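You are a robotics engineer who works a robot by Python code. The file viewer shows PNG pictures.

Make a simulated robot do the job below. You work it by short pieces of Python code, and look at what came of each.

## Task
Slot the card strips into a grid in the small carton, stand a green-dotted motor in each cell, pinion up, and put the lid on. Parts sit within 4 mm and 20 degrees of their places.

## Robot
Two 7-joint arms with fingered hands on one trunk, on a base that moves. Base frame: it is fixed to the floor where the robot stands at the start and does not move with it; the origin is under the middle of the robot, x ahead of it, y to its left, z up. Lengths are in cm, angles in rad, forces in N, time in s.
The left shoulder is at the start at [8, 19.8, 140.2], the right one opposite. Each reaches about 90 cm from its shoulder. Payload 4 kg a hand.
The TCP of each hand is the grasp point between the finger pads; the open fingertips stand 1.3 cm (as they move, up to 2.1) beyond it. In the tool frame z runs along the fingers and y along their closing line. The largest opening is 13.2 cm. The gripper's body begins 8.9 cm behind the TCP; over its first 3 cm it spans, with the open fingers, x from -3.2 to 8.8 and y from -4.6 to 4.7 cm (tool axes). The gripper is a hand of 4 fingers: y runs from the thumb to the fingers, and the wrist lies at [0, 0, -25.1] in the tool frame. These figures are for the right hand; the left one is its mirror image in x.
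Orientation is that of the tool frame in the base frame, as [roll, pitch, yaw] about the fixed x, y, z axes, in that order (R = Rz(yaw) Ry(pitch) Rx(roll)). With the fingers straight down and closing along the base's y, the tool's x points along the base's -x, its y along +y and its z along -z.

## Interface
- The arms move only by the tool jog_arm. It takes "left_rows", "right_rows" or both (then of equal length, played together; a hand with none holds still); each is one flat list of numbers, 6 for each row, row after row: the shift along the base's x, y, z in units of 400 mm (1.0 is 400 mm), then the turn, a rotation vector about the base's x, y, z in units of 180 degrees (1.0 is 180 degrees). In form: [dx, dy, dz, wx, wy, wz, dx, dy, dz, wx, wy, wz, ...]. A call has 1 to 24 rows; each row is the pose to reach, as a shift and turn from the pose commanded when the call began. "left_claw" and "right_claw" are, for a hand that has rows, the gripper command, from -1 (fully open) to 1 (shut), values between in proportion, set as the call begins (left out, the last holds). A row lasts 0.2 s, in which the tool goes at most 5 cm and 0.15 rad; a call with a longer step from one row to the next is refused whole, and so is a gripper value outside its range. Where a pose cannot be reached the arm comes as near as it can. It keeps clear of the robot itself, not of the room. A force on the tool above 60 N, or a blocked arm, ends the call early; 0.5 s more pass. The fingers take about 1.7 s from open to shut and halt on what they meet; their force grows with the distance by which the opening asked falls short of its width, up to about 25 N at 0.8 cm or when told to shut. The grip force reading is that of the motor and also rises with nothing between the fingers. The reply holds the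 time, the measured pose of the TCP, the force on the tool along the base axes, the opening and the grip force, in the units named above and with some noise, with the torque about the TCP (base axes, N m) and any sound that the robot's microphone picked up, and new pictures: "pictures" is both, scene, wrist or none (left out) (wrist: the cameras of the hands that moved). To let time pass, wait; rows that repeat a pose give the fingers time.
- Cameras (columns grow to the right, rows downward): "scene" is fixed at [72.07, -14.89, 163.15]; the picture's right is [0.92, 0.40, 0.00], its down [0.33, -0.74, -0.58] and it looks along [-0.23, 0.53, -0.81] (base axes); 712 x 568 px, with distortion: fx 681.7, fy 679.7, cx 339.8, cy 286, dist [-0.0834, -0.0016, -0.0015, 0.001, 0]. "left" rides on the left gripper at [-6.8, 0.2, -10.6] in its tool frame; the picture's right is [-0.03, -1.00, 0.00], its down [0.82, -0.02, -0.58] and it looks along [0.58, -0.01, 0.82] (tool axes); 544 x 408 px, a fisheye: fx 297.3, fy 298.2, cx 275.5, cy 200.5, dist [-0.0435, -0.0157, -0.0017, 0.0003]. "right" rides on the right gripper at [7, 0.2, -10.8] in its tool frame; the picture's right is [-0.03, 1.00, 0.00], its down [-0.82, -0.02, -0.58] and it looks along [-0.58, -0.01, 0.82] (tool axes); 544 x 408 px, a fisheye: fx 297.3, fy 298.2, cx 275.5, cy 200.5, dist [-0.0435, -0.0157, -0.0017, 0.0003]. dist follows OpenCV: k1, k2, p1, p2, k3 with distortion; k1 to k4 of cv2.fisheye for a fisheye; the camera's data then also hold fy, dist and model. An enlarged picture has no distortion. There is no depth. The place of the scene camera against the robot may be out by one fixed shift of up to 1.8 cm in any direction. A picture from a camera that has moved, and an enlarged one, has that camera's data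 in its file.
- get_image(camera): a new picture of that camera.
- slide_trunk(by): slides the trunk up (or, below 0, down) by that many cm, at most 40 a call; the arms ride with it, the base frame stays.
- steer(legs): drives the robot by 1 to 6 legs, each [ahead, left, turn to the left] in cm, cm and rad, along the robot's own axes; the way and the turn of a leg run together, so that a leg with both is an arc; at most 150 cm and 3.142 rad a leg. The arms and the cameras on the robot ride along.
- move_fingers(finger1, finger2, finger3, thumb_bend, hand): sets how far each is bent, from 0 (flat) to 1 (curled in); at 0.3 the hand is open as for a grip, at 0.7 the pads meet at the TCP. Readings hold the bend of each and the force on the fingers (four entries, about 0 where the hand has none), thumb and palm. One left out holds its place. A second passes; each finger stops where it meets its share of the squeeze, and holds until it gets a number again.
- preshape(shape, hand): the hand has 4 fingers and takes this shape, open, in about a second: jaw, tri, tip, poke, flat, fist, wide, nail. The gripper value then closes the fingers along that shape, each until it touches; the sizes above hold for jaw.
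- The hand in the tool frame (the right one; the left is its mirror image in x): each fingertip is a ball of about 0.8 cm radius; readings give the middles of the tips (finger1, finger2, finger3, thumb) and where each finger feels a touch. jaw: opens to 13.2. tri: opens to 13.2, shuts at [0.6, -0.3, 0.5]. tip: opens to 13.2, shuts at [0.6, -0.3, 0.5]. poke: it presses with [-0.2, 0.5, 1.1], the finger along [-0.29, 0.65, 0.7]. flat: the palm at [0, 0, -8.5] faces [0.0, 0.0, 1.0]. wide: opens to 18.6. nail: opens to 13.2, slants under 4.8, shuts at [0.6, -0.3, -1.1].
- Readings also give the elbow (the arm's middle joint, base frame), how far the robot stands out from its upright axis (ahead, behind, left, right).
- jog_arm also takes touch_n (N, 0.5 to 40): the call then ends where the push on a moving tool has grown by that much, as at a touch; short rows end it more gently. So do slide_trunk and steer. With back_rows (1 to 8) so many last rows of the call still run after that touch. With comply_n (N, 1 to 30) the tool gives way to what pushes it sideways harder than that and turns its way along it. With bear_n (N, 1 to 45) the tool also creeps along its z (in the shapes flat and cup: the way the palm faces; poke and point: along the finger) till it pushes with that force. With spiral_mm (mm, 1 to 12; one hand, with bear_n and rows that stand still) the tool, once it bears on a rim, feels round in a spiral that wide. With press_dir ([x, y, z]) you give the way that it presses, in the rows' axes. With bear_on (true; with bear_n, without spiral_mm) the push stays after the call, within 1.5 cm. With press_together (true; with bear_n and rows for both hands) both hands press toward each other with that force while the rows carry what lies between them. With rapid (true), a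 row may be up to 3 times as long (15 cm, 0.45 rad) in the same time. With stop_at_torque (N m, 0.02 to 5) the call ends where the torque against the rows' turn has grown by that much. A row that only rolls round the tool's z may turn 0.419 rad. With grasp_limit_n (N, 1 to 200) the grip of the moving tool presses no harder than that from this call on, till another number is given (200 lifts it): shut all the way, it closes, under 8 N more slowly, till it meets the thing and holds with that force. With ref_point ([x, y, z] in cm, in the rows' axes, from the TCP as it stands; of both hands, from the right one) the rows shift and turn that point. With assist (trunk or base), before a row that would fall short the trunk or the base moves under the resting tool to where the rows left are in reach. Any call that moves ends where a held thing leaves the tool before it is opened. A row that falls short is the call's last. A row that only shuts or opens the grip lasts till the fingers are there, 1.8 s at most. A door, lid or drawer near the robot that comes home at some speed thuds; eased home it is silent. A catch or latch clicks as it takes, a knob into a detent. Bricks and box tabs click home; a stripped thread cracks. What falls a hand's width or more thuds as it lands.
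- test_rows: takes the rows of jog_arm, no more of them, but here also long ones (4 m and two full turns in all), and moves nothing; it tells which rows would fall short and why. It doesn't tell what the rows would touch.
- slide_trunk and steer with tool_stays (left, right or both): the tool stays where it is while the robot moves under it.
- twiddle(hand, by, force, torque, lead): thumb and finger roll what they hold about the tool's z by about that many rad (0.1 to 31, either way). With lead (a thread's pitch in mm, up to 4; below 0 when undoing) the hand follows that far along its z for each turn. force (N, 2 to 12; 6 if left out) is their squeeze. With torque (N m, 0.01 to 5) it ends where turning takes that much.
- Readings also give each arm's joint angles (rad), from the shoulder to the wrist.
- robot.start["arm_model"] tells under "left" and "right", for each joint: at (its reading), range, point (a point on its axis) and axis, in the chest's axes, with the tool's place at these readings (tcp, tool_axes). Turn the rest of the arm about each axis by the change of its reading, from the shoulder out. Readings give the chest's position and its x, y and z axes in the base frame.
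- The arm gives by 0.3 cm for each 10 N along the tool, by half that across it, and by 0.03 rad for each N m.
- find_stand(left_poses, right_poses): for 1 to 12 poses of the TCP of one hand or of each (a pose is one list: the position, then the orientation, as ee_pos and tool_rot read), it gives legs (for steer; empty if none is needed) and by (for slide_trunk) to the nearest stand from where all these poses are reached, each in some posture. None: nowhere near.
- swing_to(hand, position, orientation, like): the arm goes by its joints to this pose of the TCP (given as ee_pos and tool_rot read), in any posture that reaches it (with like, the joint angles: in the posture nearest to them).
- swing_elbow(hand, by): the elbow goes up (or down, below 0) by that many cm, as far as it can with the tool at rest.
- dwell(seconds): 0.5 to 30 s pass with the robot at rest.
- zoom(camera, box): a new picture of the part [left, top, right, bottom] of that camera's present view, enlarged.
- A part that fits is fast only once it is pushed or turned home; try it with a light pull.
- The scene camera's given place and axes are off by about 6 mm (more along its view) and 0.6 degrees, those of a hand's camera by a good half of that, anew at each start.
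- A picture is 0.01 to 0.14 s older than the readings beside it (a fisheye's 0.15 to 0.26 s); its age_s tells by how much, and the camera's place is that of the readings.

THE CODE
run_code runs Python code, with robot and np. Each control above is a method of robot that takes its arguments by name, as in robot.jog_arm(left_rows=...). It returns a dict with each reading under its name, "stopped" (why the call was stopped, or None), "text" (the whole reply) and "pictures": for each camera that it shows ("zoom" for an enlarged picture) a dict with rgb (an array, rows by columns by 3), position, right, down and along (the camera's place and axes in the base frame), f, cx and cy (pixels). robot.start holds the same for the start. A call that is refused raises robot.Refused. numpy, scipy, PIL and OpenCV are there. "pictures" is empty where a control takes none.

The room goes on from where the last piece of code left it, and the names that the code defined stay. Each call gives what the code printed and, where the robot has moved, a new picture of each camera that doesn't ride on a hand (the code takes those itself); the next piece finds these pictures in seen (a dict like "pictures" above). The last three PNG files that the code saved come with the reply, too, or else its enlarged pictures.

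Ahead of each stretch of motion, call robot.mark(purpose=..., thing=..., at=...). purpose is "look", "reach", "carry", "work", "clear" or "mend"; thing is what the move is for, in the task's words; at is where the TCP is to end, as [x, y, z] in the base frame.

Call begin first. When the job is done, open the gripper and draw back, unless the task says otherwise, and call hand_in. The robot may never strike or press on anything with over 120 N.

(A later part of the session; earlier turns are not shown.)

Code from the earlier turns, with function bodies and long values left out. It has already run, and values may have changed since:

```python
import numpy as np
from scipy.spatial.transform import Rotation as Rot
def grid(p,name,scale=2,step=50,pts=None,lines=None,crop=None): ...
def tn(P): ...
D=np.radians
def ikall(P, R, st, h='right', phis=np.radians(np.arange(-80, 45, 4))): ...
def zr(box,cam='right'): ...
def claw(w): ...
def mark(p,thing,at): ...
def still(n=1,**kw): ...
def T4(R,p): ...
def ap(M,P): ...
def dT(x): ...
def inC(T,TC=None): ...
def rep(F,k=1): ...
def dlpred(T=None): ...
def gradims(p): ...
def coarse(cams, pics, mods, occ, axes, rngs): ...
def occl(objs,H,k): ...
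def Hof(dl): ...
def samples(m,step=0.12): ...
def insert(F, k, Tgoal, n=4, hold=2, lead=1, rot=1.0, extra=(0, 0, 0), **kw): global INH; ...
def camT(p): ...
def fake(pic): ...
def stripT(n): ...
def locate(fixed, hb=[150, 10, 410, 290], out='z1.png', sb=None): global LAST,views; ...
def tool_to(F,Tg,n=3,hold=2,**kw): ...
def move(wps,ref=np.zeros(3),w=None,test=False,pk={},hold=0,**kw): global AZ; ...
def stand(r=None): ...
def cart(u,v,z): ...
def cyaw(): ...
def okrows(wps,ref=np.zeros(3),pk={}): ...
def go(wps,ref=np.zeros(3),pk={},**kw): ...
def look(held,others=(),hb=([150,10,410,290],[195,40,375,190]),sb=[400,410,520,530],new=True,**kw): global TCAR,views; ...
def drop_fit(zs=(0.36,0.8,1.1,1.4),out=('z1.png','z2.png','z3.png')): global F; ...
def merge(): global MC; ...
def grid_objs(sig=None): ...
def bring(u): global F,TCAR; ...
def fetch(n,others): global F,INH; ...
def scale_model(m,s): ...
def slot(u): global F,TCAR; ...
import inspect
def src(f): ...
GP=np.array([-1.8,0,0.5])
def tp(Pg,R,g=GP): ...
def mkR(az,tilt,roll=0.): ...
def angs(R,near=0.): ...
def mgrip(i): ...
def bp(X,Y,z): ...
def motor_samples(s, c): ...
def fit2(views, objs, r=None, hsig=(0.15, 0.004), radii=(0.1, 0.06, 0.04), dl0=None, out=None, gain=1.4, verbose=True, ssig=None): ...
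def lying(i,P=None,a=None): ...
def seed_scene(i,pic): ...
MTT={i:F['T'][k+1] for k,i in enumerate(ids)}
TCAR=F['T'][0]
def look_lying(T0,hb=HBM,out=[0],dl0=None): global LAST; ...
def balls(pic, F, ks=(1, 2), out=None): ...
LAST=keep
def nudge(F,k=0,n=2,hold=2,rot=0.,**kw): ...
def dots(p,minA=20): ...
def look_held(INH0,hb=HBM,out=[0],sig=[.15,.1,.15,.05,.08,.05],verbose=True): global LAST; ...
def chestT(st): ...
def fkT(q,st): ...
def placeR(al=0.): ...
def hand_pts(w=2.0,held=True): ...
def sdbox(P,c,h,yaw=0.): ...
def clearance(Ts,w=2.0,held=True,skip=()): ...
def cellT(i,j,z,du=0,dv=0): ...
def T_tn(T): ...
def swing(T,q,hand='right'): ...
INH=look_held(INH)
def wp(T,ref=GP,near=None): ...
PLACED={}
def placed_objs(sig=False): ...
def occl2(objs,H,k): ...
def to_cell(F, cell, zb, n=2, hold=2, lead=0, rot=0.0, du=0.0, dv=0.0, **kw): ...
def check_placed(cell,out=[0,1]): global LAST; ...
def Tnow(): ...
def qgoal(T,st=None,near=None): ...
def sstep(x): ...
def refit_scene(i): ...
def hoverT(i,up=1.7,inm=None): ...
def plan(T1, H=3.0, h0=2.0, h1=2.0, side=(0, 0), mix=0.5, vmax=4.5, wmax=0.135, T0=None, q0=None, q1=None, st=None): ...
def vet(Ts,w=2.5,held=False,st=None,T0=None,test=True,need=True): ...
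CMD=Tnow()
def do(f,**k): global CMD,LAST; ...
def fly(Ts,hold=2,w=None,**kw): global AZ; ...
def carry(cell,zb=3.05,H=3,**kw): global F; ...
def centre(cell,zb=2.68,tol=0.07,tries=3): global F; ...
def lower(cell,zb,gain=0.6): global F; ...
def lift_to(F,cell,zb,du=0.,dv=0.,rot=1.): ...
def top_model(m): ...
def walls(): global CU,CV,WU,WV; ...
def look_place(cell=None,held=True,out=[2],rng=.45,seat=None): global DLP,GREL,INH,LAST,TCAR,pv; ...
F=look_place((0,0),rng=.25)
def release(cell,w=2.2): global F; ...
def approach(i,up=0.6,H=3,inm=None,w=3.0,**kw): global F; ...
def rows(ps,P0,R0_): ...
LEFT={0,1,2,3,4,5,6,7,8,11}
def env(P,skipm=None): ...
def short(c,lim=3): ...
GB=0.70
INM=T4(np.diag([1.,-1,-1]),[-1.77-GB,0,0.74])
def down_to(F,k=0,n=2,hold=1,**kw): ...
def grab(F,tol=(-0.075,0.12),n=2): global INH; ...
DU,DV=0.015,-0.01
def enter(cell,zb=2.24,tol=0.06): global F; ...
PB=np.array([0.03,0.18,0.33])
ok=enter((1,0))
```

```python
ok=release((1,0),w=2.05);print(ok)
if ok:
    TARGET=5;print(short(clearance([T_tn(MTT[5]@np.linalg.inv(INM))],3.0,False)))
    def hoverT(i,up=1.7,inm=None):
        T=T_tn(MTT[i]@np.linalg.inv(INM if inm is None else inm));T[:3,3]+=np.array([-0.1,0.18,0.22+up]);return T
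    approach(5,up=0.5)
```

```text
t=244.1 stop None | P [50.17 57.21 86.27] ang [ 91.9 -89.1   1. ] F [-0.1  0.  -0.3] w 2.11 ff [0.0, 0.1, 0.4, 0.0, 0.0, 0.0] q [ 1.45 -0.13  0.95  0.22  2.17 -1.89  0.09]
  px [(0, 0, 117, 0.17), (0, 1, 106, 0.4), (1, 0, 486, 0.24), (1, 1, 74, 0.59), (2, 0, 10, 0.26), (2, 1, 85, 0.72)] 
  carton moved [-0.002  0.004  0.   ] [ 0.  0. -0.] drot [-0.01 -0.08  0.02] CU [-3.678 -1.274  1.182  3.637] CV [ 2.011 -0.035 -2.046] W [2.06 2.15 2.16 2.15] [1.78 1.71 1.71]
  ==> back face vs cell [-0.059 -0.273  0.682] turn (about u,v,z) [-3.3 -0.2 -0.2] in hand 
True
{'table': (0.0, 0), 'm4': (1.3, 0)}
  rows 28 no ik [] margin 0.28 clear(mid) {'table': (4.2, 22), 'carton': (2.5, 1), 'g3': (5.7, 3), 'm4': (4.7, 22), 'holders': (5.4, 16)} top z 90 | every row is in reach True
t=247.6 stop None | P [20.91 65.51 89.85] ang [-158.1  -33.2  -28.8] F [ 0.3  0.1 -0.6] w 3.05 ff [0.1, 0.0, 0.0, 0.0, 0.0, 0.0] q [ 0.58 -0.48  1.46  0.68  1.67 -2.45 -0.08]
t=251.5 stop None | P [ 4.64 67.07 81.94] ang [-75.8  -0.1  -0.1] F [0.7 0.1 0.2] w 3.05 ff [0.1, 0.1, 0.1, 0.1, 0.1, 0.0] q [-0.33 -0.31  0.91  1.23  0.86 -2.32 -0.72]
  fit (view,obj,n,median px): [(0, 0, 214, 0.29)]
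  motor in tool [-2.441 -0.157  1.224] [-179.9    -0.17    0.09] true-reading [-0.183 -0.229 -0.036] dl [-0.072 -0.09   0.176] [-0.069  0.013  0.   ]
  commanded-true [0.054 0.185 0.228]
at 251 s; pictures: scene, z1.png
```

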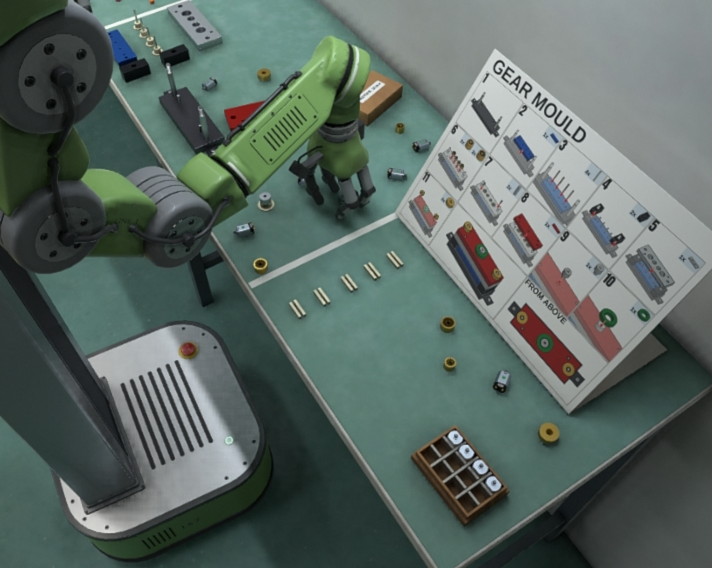

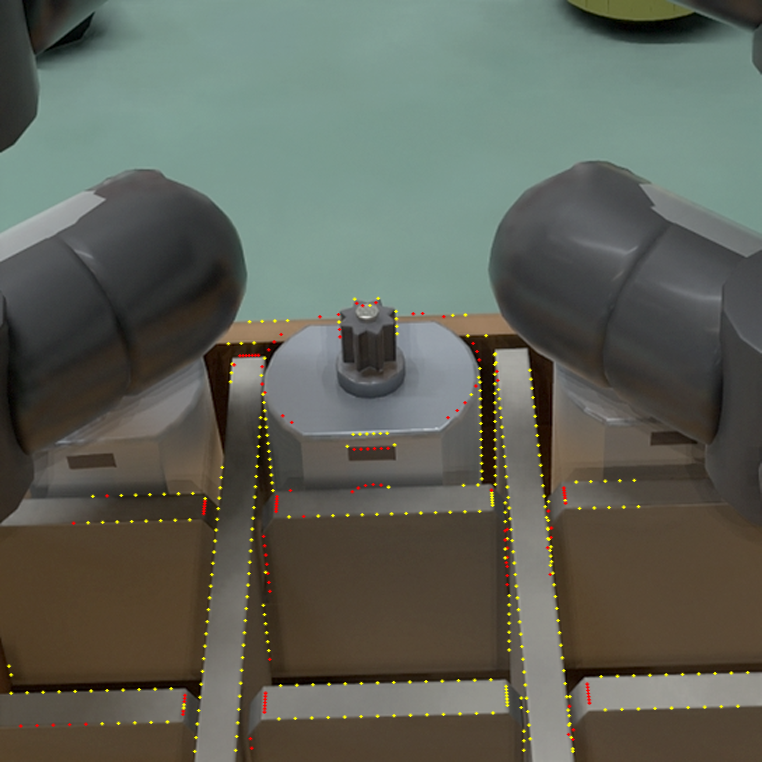

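```python
PLACED[(1,0)]=cellT(1,0,2.03,dv=-0.05)
_ls=inspect.getsource(look_place).replace("cellT(*seat,2.1),sig=[.1,.1,.1,.08,.05,.05]","cellT(*seat,2.04,dv=-0.04),sig=[.05,.1,.1,.08,.03,.03]");exec(_ls)
grab(F)
carry((1,1),zb=3.3)
ok=enter((1,1),zb=2.15);print(ok)
```

```text
correction [ 0.158  0.008 -0.487] [0. 0. 0.]
t=252.3 stop None | P [ 4.77 67.03 81.54] ang [-75.8  -0.2  -0.1] F [-1.  -0.5 -0.1] w 3.05 ff [0.1, 0.1, 0.0, 0.0, 0.0, 0.0] q [-0.32 -0.31  0.9   1.23  0.85 -2.3  -0.74]
  fit (view,obj,n,median px): [(0, 0, 220, 0.27)]
  motor in tool [-2.548  0.19   0.784] [-179.98   -0.29    0.13] true-reading [ 0.049 -0.214 -0.071] dl [-0.079  0.066  0.164] [-0.09  -0.002  0.   ]
  nudge [-0.205  0.028 -0.048]
t=253.1 stop None | P [ 4.54 67.14 81.38] ang [-75.8  -0.2  -0.1] F [-0.5  0.  -0.3] w 3.05 ff [0.0, 0.0, 0.0, 0.0, 0.0, 0.0] q [-0.32 -0.3   0.9   1.23  0.84 -2.3  -0.73]
  fit (view,obj,n,median px): [(0, 0, 219, 0.32)]
  motor in tool [-2.449 -0.002  0.727] [-180.     -0.23    0.09] true-reading [ 0.073 -0.275  0.029] dl [-0.056  0.094  0.313] [-0.055 -0.05  -0.   ]
t=258.7 stop None | P [ 4.54 67.14 81.38] ang [-75.8  -0.2  -0.1] F [-0.2 -0.   0.1] w 1.46 ff [0.0, 2.1, 2.2, 0.1, 0.1, 0.0] q [-0.32 -0.3   0.9   1.23  0.84 -2.3  -0.73]
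  fit (view,obj,n,median px): [(0, 0, 184, 0.35)]
  in hand [-2.524  0.021  0.686] [ 0.005 -0.122 -0.635] sd [0.021 0.002 0.022] [0.215 0.174 0.098]
  rows 28 no ik [] margin 0.30 clear(mid) {'table': (3.8, 0), 'poster': (5.3, 0), 'carton': (2.1, 22), 'g2': (5.8, 14), 'g3': (5.4, 17), 'm4': (5.8, 0), 'holders': (4.9, 5)} top z 91 | every row is in reach True
t=263.9 stop None | P [26.68 64.34 90.17] ang [175.  -46.4 -29.2] F [ 0.   0.1 -0.5] w 1.46 ff [0.1, 2.1, 2.3, 0.0, 0.0, 0.0] q [ 0.82 -0.47  1.4   0.67  1.81 -2.41  0.04]
t=267.1 stop None | P [49.99 55.15 87.65] ang [ 92.  -89.8  -1. ] F [ 0.  -0.6  0. ] w 1.46 ff [0.0, 2.2, 2.2, 0.0, 0.1, 0.1] q [ 1.5  -0.18  0.98  0.29  2.19 -1.97  0.15]
  in hand [-2.529  0.025  0.713] [-0.402 -1.095 -0.656] sd [0.025 0.003 0.026] [0.222 0.191 0.105]
  px [(0, 0, 248, 0.24), (0, 1, 183, 0.39), (1, 0, 543, 0.24), (1, 1, 131, 0.25), (2, 1, 183, 0.43)] 
  carton moved [ 0.001 -0.003  0.   ] [0.   0.   0.01] drot [0.28 0.01 0.14] CU [-3.679 -1.275  1.177  3.634] CV [ 2.014 -0.028 -2.043] W [2.06 2.14 2.16 2.15] [1.77 1.71 1.71]
  ==> back face vs cell [-0.174 -0.077  3.37 ] turn (about u,v,z) [ 1.  -0.2 -0.1] in hand [-2.544  0.019  0.735]
  commanded-true [0.213 0.347 0.244]
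t=271.8 stop None | P [50.14 55.23 86.91] ang [ 92.  -89.7  -1. ] F [-1.1 -0.2  0.2] w 1.46 ff [0.0, 2.2, 2.2, 0.1, 0.0, 0.1] q [ 1.5  -0.14  0.94  0.28  2.19 -1.96  0.13]
  in hand [-2.51   0.022  0.694] [-0.133 -1.188 -0.598] sd [0.024 0.003 0.024] [0.215 0.188 0.112]
  px [(0, 0, 225, 0.35), (0, 1, 183, 0.4), (1, 0, 544, 0.25), (1, 1, 134, 0.21), (2, 0, 48, 0.11), (2, 1, 183, 0.35)] 
  carton moved [0. 0. 0.] [0. 0. 0.] drot [0.3  0.05 0.09] CU [-3.678 -1.272  1.179  3.634] CV [ 2.015 -0.027 -2.043] W [2.06 2.15 2.16 2.15] [1.77 1.72 1.71]
  ==> back face vs cell [-0.012  0.057  2.731] turn (about u,v,z) [ 1.  -0.2 -0.2] in hand [-2.542  0.021  0.732]
t=275.6 stop None | P [50.4  55.21 86.28] ang [ 91.9 -89.8  -1. ] F [-0.3  0.1  0.2] w 1.46 ff [0.1, 2.2, 2.2, 0.0, 0.0, 0.1] q [ 1.5  -0.12  0.9   0.27  2.19 -1.96  0.11]
  in hand [-2.494  0.02   0.684] [ 0.097 -1.631 -0.642] sd [0.024 0.003 0.024] [0.219 0.212 0.11 ]
  px [(0, 0, 227, 0.29), (0, 1, 184, 0.43), (1, 0, 550, 0.26), (1, 1, 136, 0.43), (2, 0, 98, 0.19), (2, 1, 184, 0.44)] 
  carton moved [-0.     0.002  0.   ] [ 0.    0.   -0.02] drot [ 0.08 -0.04  0.03] CU [-3.676 -1.272  1.177  3.634] CV [ 2.013 -0.032 -2.045] W [2.07 2.14 2.16 2.15] [1.77 1.71 1.71]
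  ==> back face vs cell [0.068 0.074 2.174] turn (about u,v,z) [ 1.3 -0.2  0. ] in hand [-2.509  0.018  0.703]
True
at 277 s; pictures: scene, z1.png
```

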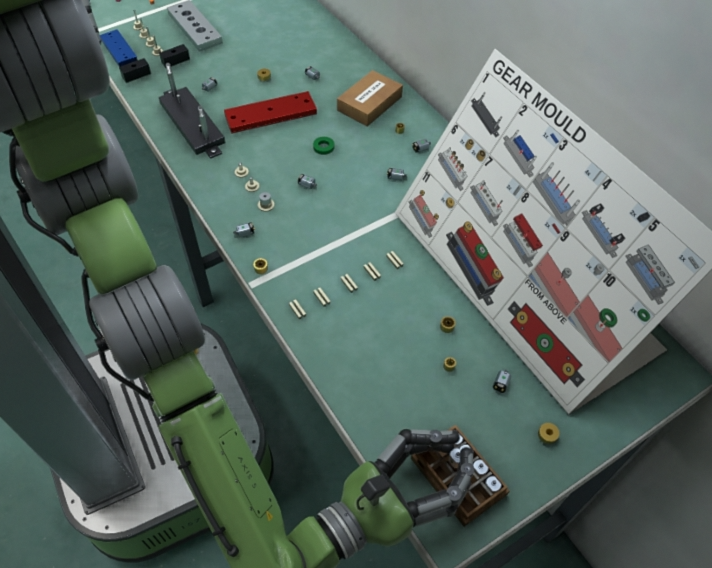

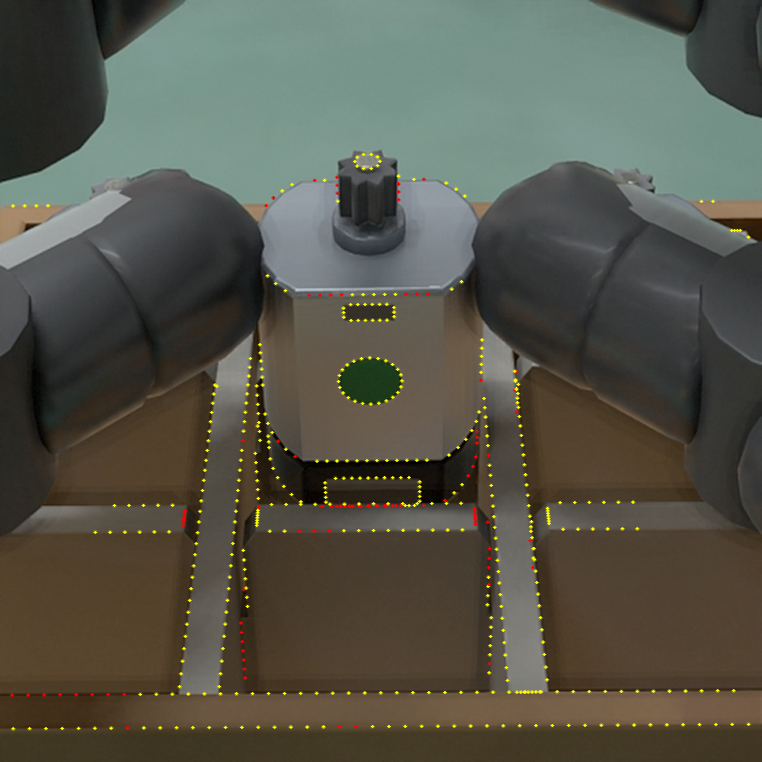

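```python
def down_to(F,k=0,n=2,hold=1,gain=0.65,**kw):
    Tg=F['T'][k]@np.linalg.inv(INM);To=F['tool'];w=Rot.from_matrix(Tg[:3,:3]@To[:3,:3].T).as_rotvec();d=Tg[:3,3]-To[:3,3];o=[]
    if np.linalg.norm(w)<D(0.9): w*=0;d=ap(F['T'][k],[GB,0,0])-ap(To,ap(INM,[GB,0,0]))
    L=np.linalg.norm(d[:2]);d[:2]*=max(gain*L,L-0.1)/max(L,1e-9)
    for i in range(n+hold):
        f=(1-np.cos(np.pi*min(1,(i+1)/n)))/2;o+=list(np.r_[d[:2],d[2]*f]/40)+list(w/np.pi)
    print('  correction',tn(d),np.degrees(tn(w)));return do(robot.jog_arm,right_rows=[float(x) for x in o],pictures='none',**kw)
GB=0.68;INM=T4(np.diag([1.,-1,-1]),[-1.77-GB,0,0.73])
def grab(F,tol=(-0.10,0.13),n=2):
    global INH
    down_to(F,n=n,hold=2)
    for k in range(3):
        F=look_lying(F['T'][0],out=None);e=inC(F['T'][0],F['tool'])[0]-INM[:3,3]
        if tol[0]<e[0]<tol[1] and e[2]<0.13 and abs(e[1])<0.25: break
        assert k<2;nudge(F,n=1)
    still(3,right_claw=claw(0.5),grasp_limit_n=3,pictures='none')
    INH=look_held(np.linalg.inv(F['tool'])@F['T'][0],out=None);assert min(LAST['right_finger forces'][1:3])>1.5;LEFT.discard(TARGET)
ok=release((1,1),w=2.05);print(ok)
if ok:
    TARGET=6;print(short(clearance([T_tn(MTT[6]@np.linalg.inv(INM))],3.0,False)));approach(6,up=0.5)
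```

```text
t=277.9 stop None | P [50.39 55.21 86.29] ang [ 92.1 -89.8  -0.9] F [-0.1  0.4  0.2] w 2.01 ff [0.1, 0.0, 0.0, 0.0, 0.0, 0.0] q [ 1.5  -0.12  0.9   0.27  2.19 -1.96  0.11]
  px [(0, 0, 248, 0.3), (0, 1, 101, 0.4), (1, 0, 549, 0.24), (1, 1, 92, 0.36), (2, 0, 110, 0.1), (2, 1, 104, 0.45)] 
  carton moved [ 0.    -0.001  0.   ] [ 0.  0. -0.] drot [ 0.09 -0.    0.03] CU [-3.678 -1.275  1.177  3.634] CV [ 2.009 -0.043 -2.052] W [2.06 2.14 2.16 2.15] [1.78 1.72 1.7 ]
  ==> back face vs cell [ 0.097 -0.115  0.526] turn (about u,v,z) [-0.9 -0.1 -2.2] in hand 
True
{'table': (0.0, 0), 'g1': (2.0, 0)}
  rows 26 no ik [] margin 0.08 clear(mid) {'table': (4.3, 20), 'carton': (3.0, 0), 'pins': (3.9, 20), 'g1': (4.1, 18)} top z 90 | right hand would fall short: row 12, 13, 14, 15, 16, 17, 18, 19, 20, 21, 22, 23, 24 (row 12: the arm would meet the robot's body; short by 0.6 cm and 0.035 rad; another posture of the arm reaches the last pose; with assist the robot looks for a place from which the rows are in reach) False
Traceback (most recent call last):
  File "code105", line 20, in <module>
    TARGET=6;print(short(clearance([T_tn(MTT[6]@np.linalg.inv(INM))],3.0,False)));approach(6,up=0.5)
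                                                                                  ~~~~~~~~^^^^^^^^^^
  File "code97", line 7, in approach
    T1=hoverT(i,up,inm);Ts=plan(T1,H=H,h0=2.0,h1=3.0,T0=CMD,wmax=0.145,**kw);assert vet(Ts,T0=CMD)
                                                                                    ~~~^^^^^^^^^^^
AssertionError
at 278 s; pictures: scene, z1.png
```

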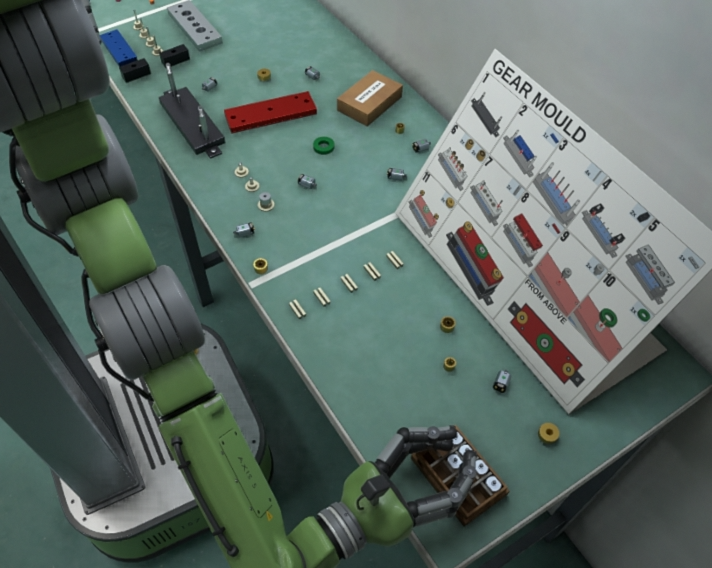

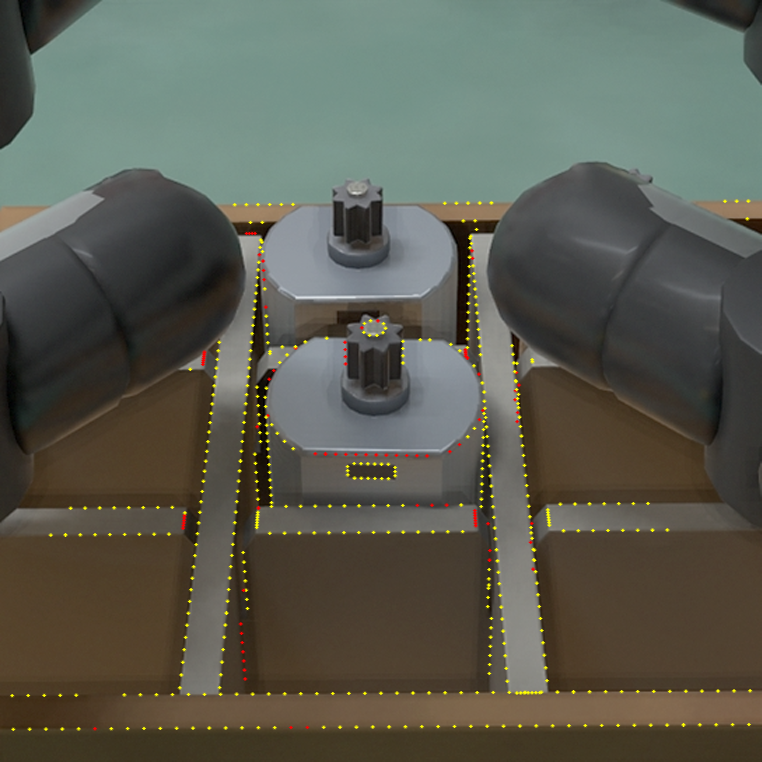

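```python
for sd_,mx,H in [((0,4),1.0,3),((0,8),1.0,3),((0,12),1.0,3),((-4,12),1.0,3)]:
    Ts=plan(hoverT(6,.5),H=H,h0=2,h1=3,T0=CMD,wmax=0.145,side=sd_,mix=mx);print(sd_,mx);ok=vet(Ts,T0=CMD)
    if ok: break
for T in Ts: print(ap(T,GP).round(1),ap(T,[0,0,-25.1]).round(1),qgoal(T).round(2))
```

```text
(0, 4) 1.0
  rows 27 no ik [] margin 0.23 clear(mid) {'table': (4.2, 21), 'carton': (1.4, 1), 'pins': (2.9, 20), 'g1': (4.9, 21), 'g2': (5.7, 4), 'g3': (5.4, 2)} top z 90 | every row is in reach True
[50.2 55.7 85.8] [51.1 30.2 87.6] [ 1.49 -0.16  0.85  0.47  2.19 -1.96  0.21]
[49.2 56.8 86.9] [51.1 31.3 89.1] [ 1.46 -0.21  0.93  0.47  2.18 -1.97  0.24]
[46.9 59.  87.3] [50.9 33.9 90.4] [ 1.39 -0.24  0.9   0.6   2.15 -1.98  0.29]
[43.6 61.7 87.6] [50.4 37.4 91.9] [ 1.3  -0.28  0.97  0.6   2.11 -1.99  0.29]
[40.  64.1 87.9] [49.6 40.9 93.5] [ 1.2  -0.3   0.95  0.71  2.07 -2.02  0.34]
[36.4 66.  88.1] [48.4 44.5 95.1] [ 1.1  -0.27  0.81  0.92  2.05 -2.06  0.43]
[32.7 67.5 88.3] [46.9 47.8 96.7] [ 1.   -0.3   0.88  0.93  2.01 -2.09  0.44]
[29.2 68.5 88.4] [45.2 51.  98.3] [ 0.9  -0.33  0.94  0.93  1.97 -2.13  0.46]
[25.7 69.1 88.6] [43.1 53.9 99.9] [ 0.81 -0.31  0.88  1.04  1.95 -2.19  0.52]
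[22.5 69.2 88.6] [ 40.8  56.6 101.4] [ 0.71 -0.38  1.04  0.95  1.9  -2.22  0.49]
[19.4 69.  88.7] [ 38.2  58.9 102.9] [ 0.62 -0.4   1.08  0.96  1.87 -2.27  0.51]
[16.6 68.5 88.7] [ 35.4  60.9 104.3] [ 0.53 -0.42  1.12  0.98  1.85 -2.32  0.53]
[14.  67.7 88.6] [ 32.5  62.5 105.7] [ 0.44 -0.44  1.15  1.    1.82 -2.39  0.55]
[11.7 66.7 88.6] [ 29.4  63.7 107. ] [ 0.35 -0.47  1.18  1.04  1.8  -2.45  0.58]
[ 9.7 65.4 88.5] [ 26.2  64.4 108.1] [ 0.26 -0.53  1.29  0.99  1.73 -2.47  0.54]
[ 8.  64.  88.3] [ 22.9  64.6 109.2] [ 0.17 -0.56  1.3   1.05  1.71 -2.53  0.56]
[ 6.5 62.5 88.2] [ 19.6  64.4 110.1] [ 0.08 -0.64  1.39  1.03  1.63 -2.53  0.5 ]
[ 5.2 60.9 87.9] [ 16.4  63.7 110.9] [-0.01 -0.68  1.37  1.12  1.59 -2.59  0.51]
[ 4.1 59.2 87.7] [ 13.2  62.5 111.4] [-0.1  -0.71  1.35  1.21  1.55 -2.63  0.52]
[ 3.3 57.6 87.3] [ 10.2  60.8 111.8] [-0.2  -0.79  1.38  1.25  1.43 -2.59  0.43]
[ 2.6 56.  87. ] [  7.4  58.7 112. ] [-0.31 -0.86  1.4   1.32  1.3  -2.54  0.35]
[ 2.  54.3 86.5] [  4.9  56.2 111.9] [-0.42 -0.87  1.29  1.46  1.23 -2.56  0.34]
[ 1.5 52.8 85.9] [  2.7  53.2 111.6] [-0.54 -0.85  1.15  1.63  1.15 -2.57  0.33]
[ 1.  51.2 85.1] [  0.9  50.  110.7] [-0.67 -0.86  1.03  1.75  1.   -2.5   0.26]
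[ 0.9 50.8 83.4] [  0.5  49.1 109. ] [-0.7  -0.76  0.83  1.85  0.97 -2.48  0.25]
[ 0.9 50.8 82.3] [  0.5  49.1 107.9] [-0.7  -0.76  0.82  1.83  0.92 -2.41  0.2 ]
[ 0.9 50.8 81.6] [  0.5  49.1 107.2] [-0.7  -0.71  0.74  1.86  0.92 -2.41  0.2 ]
at 278 s; pictures: scene
```

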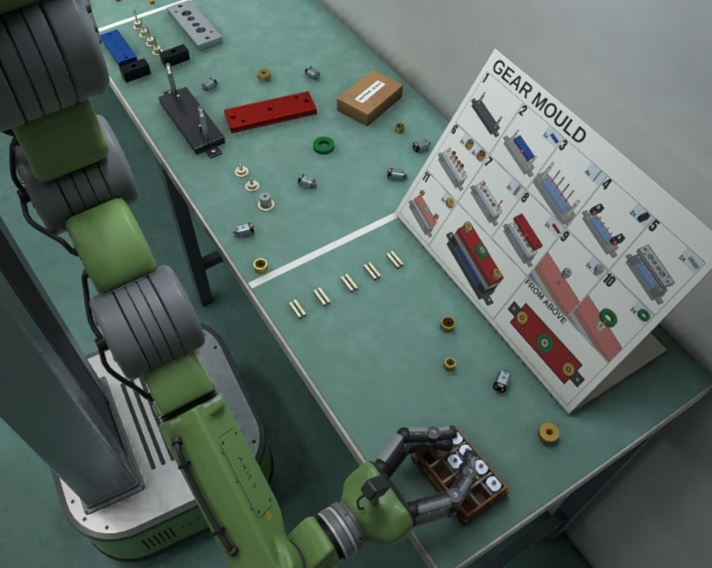

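```python
def find_plan(T1,held,h0,h1,Hs=(3,),opts=[((0,0),.5),((0,1),1.),((0,4),1.),((0,7),1.),((0,-3),.5)],**kw):
    for H in Hs:
        for sd_,mx in opts:
            Ts=plan(T1,H=H,h0=h0,h1=h1,T0=CMD,wmax=0.145,side=sd_,mix=mx,**kw)
            if vet(Ts,held=held,T0=CMD): return Ts
    raise RuntimeError('no path')
def approach(i,up=0.5,inm=None,w=3.0,h0=2.6,h1=3.0,**kw):
    global F,TARGET
    TARGET=i;T1=hoverT(i,up,inm);Ts=find_plan(T1,False,h0,h1,**kw)
    mark('reach','green-dotted motor',T1[:3,3]-[0,0,up]);fly(Ts,w=w)
    F=look_lying(MTT[i],hb=[220,160,330,270],out=None);print('  commanded-true',CMD[:3,3]-tn(F['tool'][:3,3]))
def carry(cell,zb=3.3,h0=3.0,h1=2.0,**kw):
    global F
    T1=T_tn(TCAR@cellT(*cell,zb+1.53)@np.linalg.inv(INH));T1[:3,3]+=PB
    Ts=find_plan(T1,True,h0,h1,**kw)
    mark('carry','green-dotted motor',T1[:3,3]-[0,0,zb-2.2]);fly(Ts)
    F=look_place(cell,out=[2]);print('  commanded-true',CMD[:3,3]-tn(F['tool'][:3,3]))
PB=np.array([0.09,0.23,0.3])
approach(6,opts=[((0,4),1.),((0,7),1.)]);grab(F)
carry((3,1),opts=[((0,4),1.),((0,7),1.)])
```

```text
rows 27 no ik [] margin 0.23 clear(mid) {'table': (4.2, 21), 'carton': (2.0, 1), 'pins': (2.9, 19), 'g1': (4.9, 21), 'g3': (5.9, 2)} top z 91 | every row is in reach True
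t=281.3 stop None | P [11.17 66.6  90.6 ] ang [-176.3  -46.6  -13.1] F [ 0.3 -0.1  0.6] w 2.92 ff [0.0, 0.0, 0.0, 0.1, 0.0, 0.1] q [ 0.36 -0.6   1.52  0.69  1.66 -2.3   0.36]
t=285.0 stop None | P [ 0.81 49.22 82.12] ang [-102.7    0.2    0.1] F [-0.1  0.7  0.3] w 2.92 ff [0.0, 0.0, 0.0, 0.0, 0.0, 0.1] q [-0.69 -1.06  1.25  1.52  0.72 -2.12 -0.01]
  fit (view,obj,n,median px): [(0, 0, 220, 0.3)]
  motor in tool [-2.245  0.036  1.395] [179.8    0.43   0.25] true-reading [-0.104 -0.129 -0.07 ] dl [0.043 0.076 0.174] [ 0.185 -0.245 -0.   ]
  commanded-true [-0.185 -0.     0.072]
  correction [-0.052 -0.122 -0.661] [0. 0. 0.]
t=285.9 stop None | P [ 0.62 48.99 81.61] ang [-102.7    0.3    0.1] F [-0.2  0.1  1.1] w 2.93 ff [0.4, 0.0, 1.1, 0.0, 0.0, 0.0] q [-0.7  -1.04  1.22  1.53  0.72 -2.11 -0.  ]
  fit (view,obj,n,median px): [(0, 0, 217, 0.33)]
  motor in tool [-2.394  0.013  0.741] [179.82   0.46   0.23] true-reading [ 0.031 -0.042 -0.216] dl [0.186 0.216 0.236] [ 0.268 -0.182 -0.   ]
t=291.5 stop None | P [ 0.66 49.06 81.47] ang [-102.7    0.2    0.1] F [ 0.5 -0.2  2.1] w 1.26 ff [0.0, 3.5, 5.3, 0.1, 0.1, 0.1] q [-0.7  -1.04  1.22  1.53  0.72 -2.12 -0.  ]
  fit (view,obj,n,median px): [(0, 0, 177, 0.32)]
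  in hand [-2.46   0.037  0.723] [ 0.223 -0.533  0.978] sd [0.027 0.003 0.028] [0.219 0.2   0.102]
  rows 27 no ik [] margin 0.27 clear(mid) {'table': (4.0, 0), 'poster': (5.5, 13), 'carton': (2.1, 21), 'pins': (2.5, 1), 'g1': (4.8, 0), 'g2': (5.3, 15), 'g3': (5.6, 17), 'm11': (5.4, 18)} top z 91 | every row is in reach True
t=295.0 stop stopped in row 11 (right hand): the arm was blocked (hand on something outside); the commanded pose is now the measured one | P [ 4.75 61.46 89.27] ang [-154.4  -30.5  -10.4] F [-0.2 -0.4  0.2] w 1.23 ff [0.1, 3.3, 3.5, 0.1, 0.0, 0.0] q [ 0.04 -0.81  1.62  0.9   1.42 -2.33  0.35]
clock: 295.0
left_ee_pos: [-18.26, 66.48, 91.96]
left_tool_rot: [-3.139, -0.001, -2.247]
left_force: [-0.7, 0.4, 0.1]
left_ft_torque: [0.04, 0.01, 0.0]
left_grip_width: 13.16
left_gripper_force: 0.1
left_shape: jaw
left_bend: [0.3, 0.3, 0.3, 0.3]
left_finger forces: [0.0, 0.0, 0.0, 0.0, 0.0, 0.0]
left_fingertips: [[-1.76, 7.44, 0.41], [1.85, 7.43, 0.51], [1.85, -7.41, 0.43], [-1.76, -7.44, 0.47]]
left_joint angles: [1.25, -0.78, 1.356, 1.478, 1.864, 2.841, 2.185]
left_elbow: [-2.5, 42.63, 106.21]
right_ee_pos: [38.37, 48.24, 89.27]
right_tool_rot: [2.931, -0.522, 3.1]
right_force: [-0.4, -0.2, 0.2]
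right_ft_torque: [0.03, 0.03, 0.0]
right_grip_width: 1.23
right_gripper_force: 3.3
right_shape: jaw
right_bend: [0.7, 0.65, 0.65, 0.67]
right_finger forces: [0.1, 3.3, 3.5, 0.1, 0.0, 0.0]
right_fingertips: [[1.79, 1.05, 0.4], [-1.78, 1.68, 0.52], [-1.76, -1.44, 0.6], [1.77, -1.11, 0.36]]
right_touch: [-, [-1.8, 1.06, 0.58], [-1.82, -0.89, 0.62], -]
right_joint angles: [0.045, -0.812, 1.623, 0.904, 1.417, -2.328, 0.354]
right_elbow: [30.31, 19.05, 109.61]
right joints allow a turn about the tool's z of: [2.618, -3.84]
trunk travel left (down, up): [-71.2, 12.8]
robot x, y, heading: [7.93, 23.64, 0.897]
stands out: [47.5, 27.5, 55.7, 27.5]
chest position: [8.03, 23.6, 130.23]
chest axes: [[0.6248, 0.7807, -0.0002], [-0.7807, 0.6248, -0.0009], [-0.0005, 0.0007, 1.0]]
stops so far: 2
stopped in row 11 (right hand): the arm was blocked (hand on something outside); the commanded pose is now the measured one
Traceback (most recent call last):
  File "code107", line 20, in <module>
    carry((3,1),opts=[((0,4),1.),((0,7),1.)])
    ~~~~~^^^^^^^^^^^^^^^^^^^^^^^^^^^^^^^^^^^^
  File "code107", line 16, in carry
    mark('carry','green-dotted motor',T1[:3,3]-[0,0,zb-2.2]);fly(Ts)
                                                             ~~~^^^^
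  File "code92", line 16, in fly
    if r['stopped']: print(r['text']);raise RuntimeError(r['stopped'])
                                      ^^^^^^^^^^^^^^^^^^^^^^^^^^^^^^^^
RuntimeError: stopped in row 11 (right hand): the arm was blocked (hand on something outside); the commanded pose is now the measured one
at 295 s; pictures: scene, 502_zoom.png, 504_zoom.png, 506_zoom.png
```

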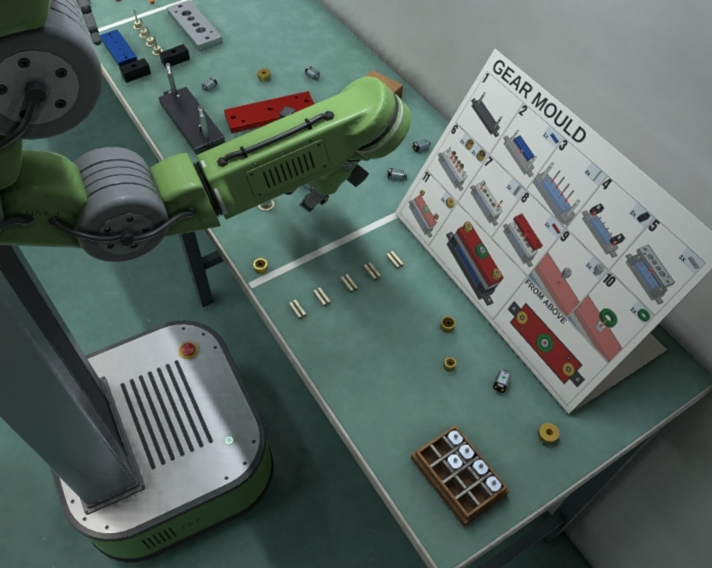

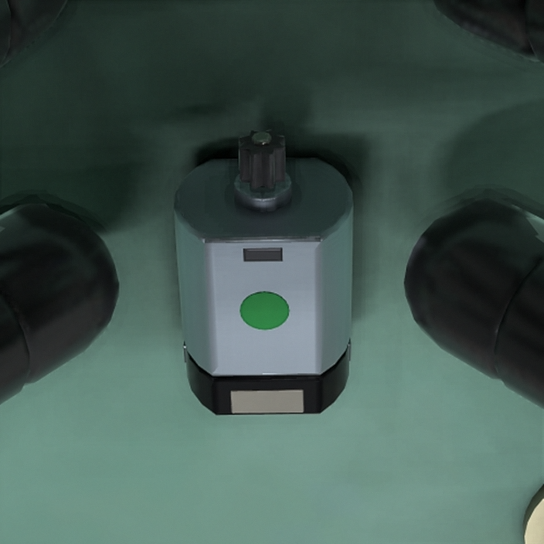

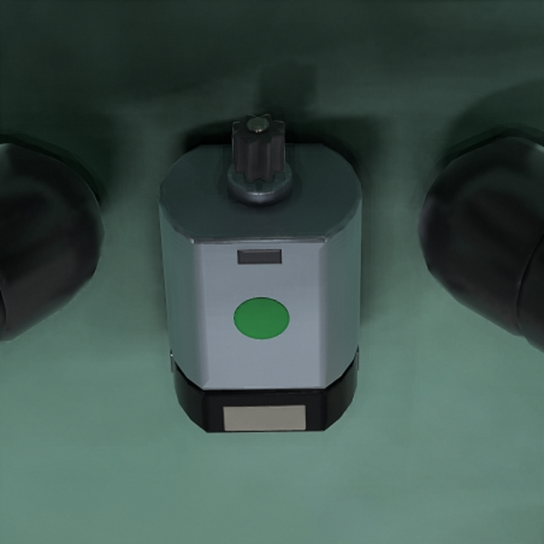

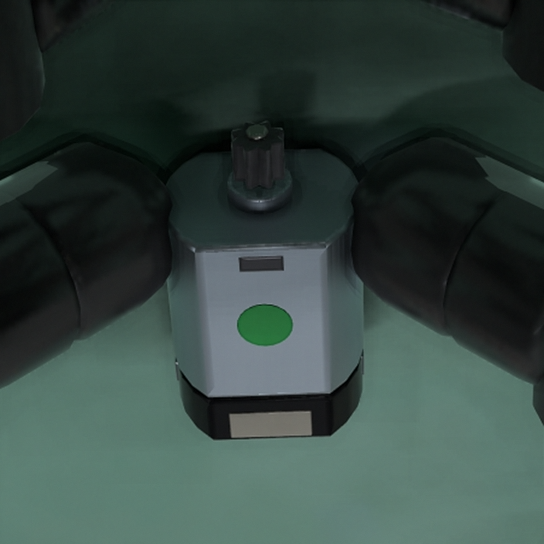

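```python
print(short(clearance([Tnow()],1.5,True),8),fkT(np.array(LAST['right_joint angles']),stand())[1].round(1))
INH=look_held(INH)
full=robot.get_image(camera='right')['pictures']['right'];grid(full,'z2.png',2);grid(zr([200,60,440,260],'scene'),'z3.png',1.5)
T1=T_tn(TCAR@cellT(3,1,3.3+1.53)@np.linalg.inv(INH));T1[:3,3]+=PB
Ts=plan(T1,H=1.5,h0=0,h1=2.0,T0=CMD,wmax=0.135,side=(0,2),mix=1.);vet(Ts,held=True,T0=CMD)
q=np.array(LAST['right_joint angles'])
for T in Ts:
    c=[x for x in ikall(T[:3,3],T[:3,:3],stand(),phis=np.radians(np.arange(-80,45,1))) if x[5]<0];print(ap(T,GP).round(1),ap(T,[0,0,-25.1]).round(1),c[0].round(2),c[-1].round(2))
```

```text
{} [[ 13.9  30.3 140.2]
 [ 13.9  30.3 130.2]
 [ 12.4  18.2 118.7]
 [ 14.2  32.8 109.7]
 [ 15.4  42.9 107.6]
 [ 18.   63.3 110.6]
 [ 14.3  62.7 104.6]]
  fit (view,obj,n,median px): [(0, 0, 178, 0.35)]
  in hand [-2.447  0.044  0.754] [ 0.465 -1.053  0.99 ] sd [0.022 0.003 0.023] [0.224 0.191 0.108]
  rows 20 no ik [] margin 0.31 clear(mid) {'table': (4.8, 14), 'poster': (5.9, 5), 'carton': (1.9, 14), 'g2': (5.3, 8), 'g3': (5.7, 10), 'm11': (5.3, 10)} top z 91 | every row is in reach True
[ 6.6 63.  88.3] [ 19.6  63.7 110.5] [ 0.09 -0.78  1.62  0.87  1.45 -2.33  0.37] [ 0.09 -0.42  0.92  1.47  1.91 -2.82  0.94]
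[ 8.1 64.2 88.6] [ 22.3  64.  110. ] [ 0.17 -0.75  1.65  0.77  1.49 -2.29  0.36] [ 0.17 -0.36  0.85  1.48  1.97 -2.81  0.97]
[10.  65.6 88.9] [ 25.7  64.  109.1] [ 0.26 -0.7   1.65  0.68  1.53 -2.26  0.35] [ 0.26 -0.23  0.65  1.57  2.08 -2.83  1.06]
[12.2 67.  89. ] [ 29.   63.6 108.2] [ 0.35 -0.64  1.64  0.61  1.58 -2.23  0.34] [ 0.35 -0.    0.25  1.78  2.2  -2.86  1.18]
[14.6 68.2 89.2] [ 32.2  62.9 107.1] [ 0.43 -0.6   1.65  0.5   1.61 -2.17  0.31] [ 0.43  0.35 -0.42  2.08  2.16 -2.75  1.12]
[17.3 69.2 89.3] [ 35.3  61.8 105.9] [ 0.52 -0.55  1.66  0.39  1.64 -2.12  0.28] [ 0.52  0.08  0.13  1.74  2.09 -2.6   1.  ]
[20.1 69.9 89.3] [ 38.3  60.3 104.6] [ 0.61 -0.5   1.65  0.3   1.68 -2.08  0.24] [ 0.61  0.37 -0.42  1.97  2.06 -2.51  0.94]
[23.2 70.4 89.3] [ 41.1  58.4 103.3] [ 0.69 -0.44  1.63  0.21  1.72 -2.04  0.21] [ 0.69  0.12  0.09  1.66  2.04 -2.41  0.87]
[26.5 70.4 89.3] [ 43.8  56.2 101.9] [ 0.78 -0.38  1.63  0.07  1.75 -1.99  0.16] [ 0.78  0.29 -0.24  1.79  2.04 -2.34  0.83]
[30.  70.1 89.3] [ 46.2  53.7 100.5] [ 0.87 -0.33  1.58  0.05  1.8  -1.97  0.15] [ 0.87  0.37 -0.39  1.8   2.03 -2.26  0.77]
[33.6 69.4 89.2] [48.4 50.9 99.1] [ 0.95 -0.29  1.49  0.07  1.86 -1.97  0.16] [ 0.95  0.4  -0.44  1.77  2.04 -2.19  0.72]
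[37.3 68.2 89.1] [50.4 47.8 97.6] [ 1.04 -0.25  1.43  0.06  1.91 -1.96  0.16] [ 1.04  0.16  0.04  1.47  2.05 -2.14  0.68]
[41.  66.6 88.9] [52.  44.6 96.1] [ 1.13 -0.2   1.36  0.04  1.97 -1.95  0.15] [ 1.13  0.17  0.05  1.4   2.07 -2.09  0.63]
[44.7 64.5 88.8] [53.4 41.1 94.6] [ 1.23 -0.16  1.26  0.08  2.02 -1.95  0.17] [ 1.23  0.19  0.05  1.34  2.1  -2.04  0.6 ]
[48.2 62.1 88.5] [54.5 37.6 93.2] [ 1.31 -0.1   1.19  0.07  2.07 -1.94  0.16] [ 1.31  0.2   0.04  1.27  2.12 -2.01  0.56]
[51.5 59.4 88.3] [55.2 34.2 91.8] [ 1.4  -0.04  1.1   0.06  2.12 -1.94  0.16] [ 1.4   0.47 -0.45  1.45  2.15 -1.98  0.52]
[53.7 57.2 88. ] [55.6 31.7 90.7] [ 1.46 -0.    1.03  0.07  2.15 -1.94  0.16] [ 1.46  0.44 -0.36  1.35  2.17 -1.96  0.5 ]
[54.9 56.  87.4] [55.7 30.4 89.7] [ 1.49  0.04  0.97  0.05  2.17 -1.93  0.14] [ 1.49  0.23  0.09  1.06  2.18 -1.95  0.46]
[54.9 55.9 86.4] [55.7 30.3 88.6] [ 1.49  0.08  0.9   0.07  2.17 -1.93  0.12] [ 1.49  0.5  -0.42  1.27  2.18 -1.95  0.42]
[54.9 55.9 85.7] [55.7 30.3 88. ] [ 1.49  0.1   0.85  0.07  2.17 -1.93  0.1 ] [ 1.49  0.26  0.09  0.97  2.18 -1.94  0.39]
at 300 s; pictures: scene, z1.png, z2.png, z3.png
```

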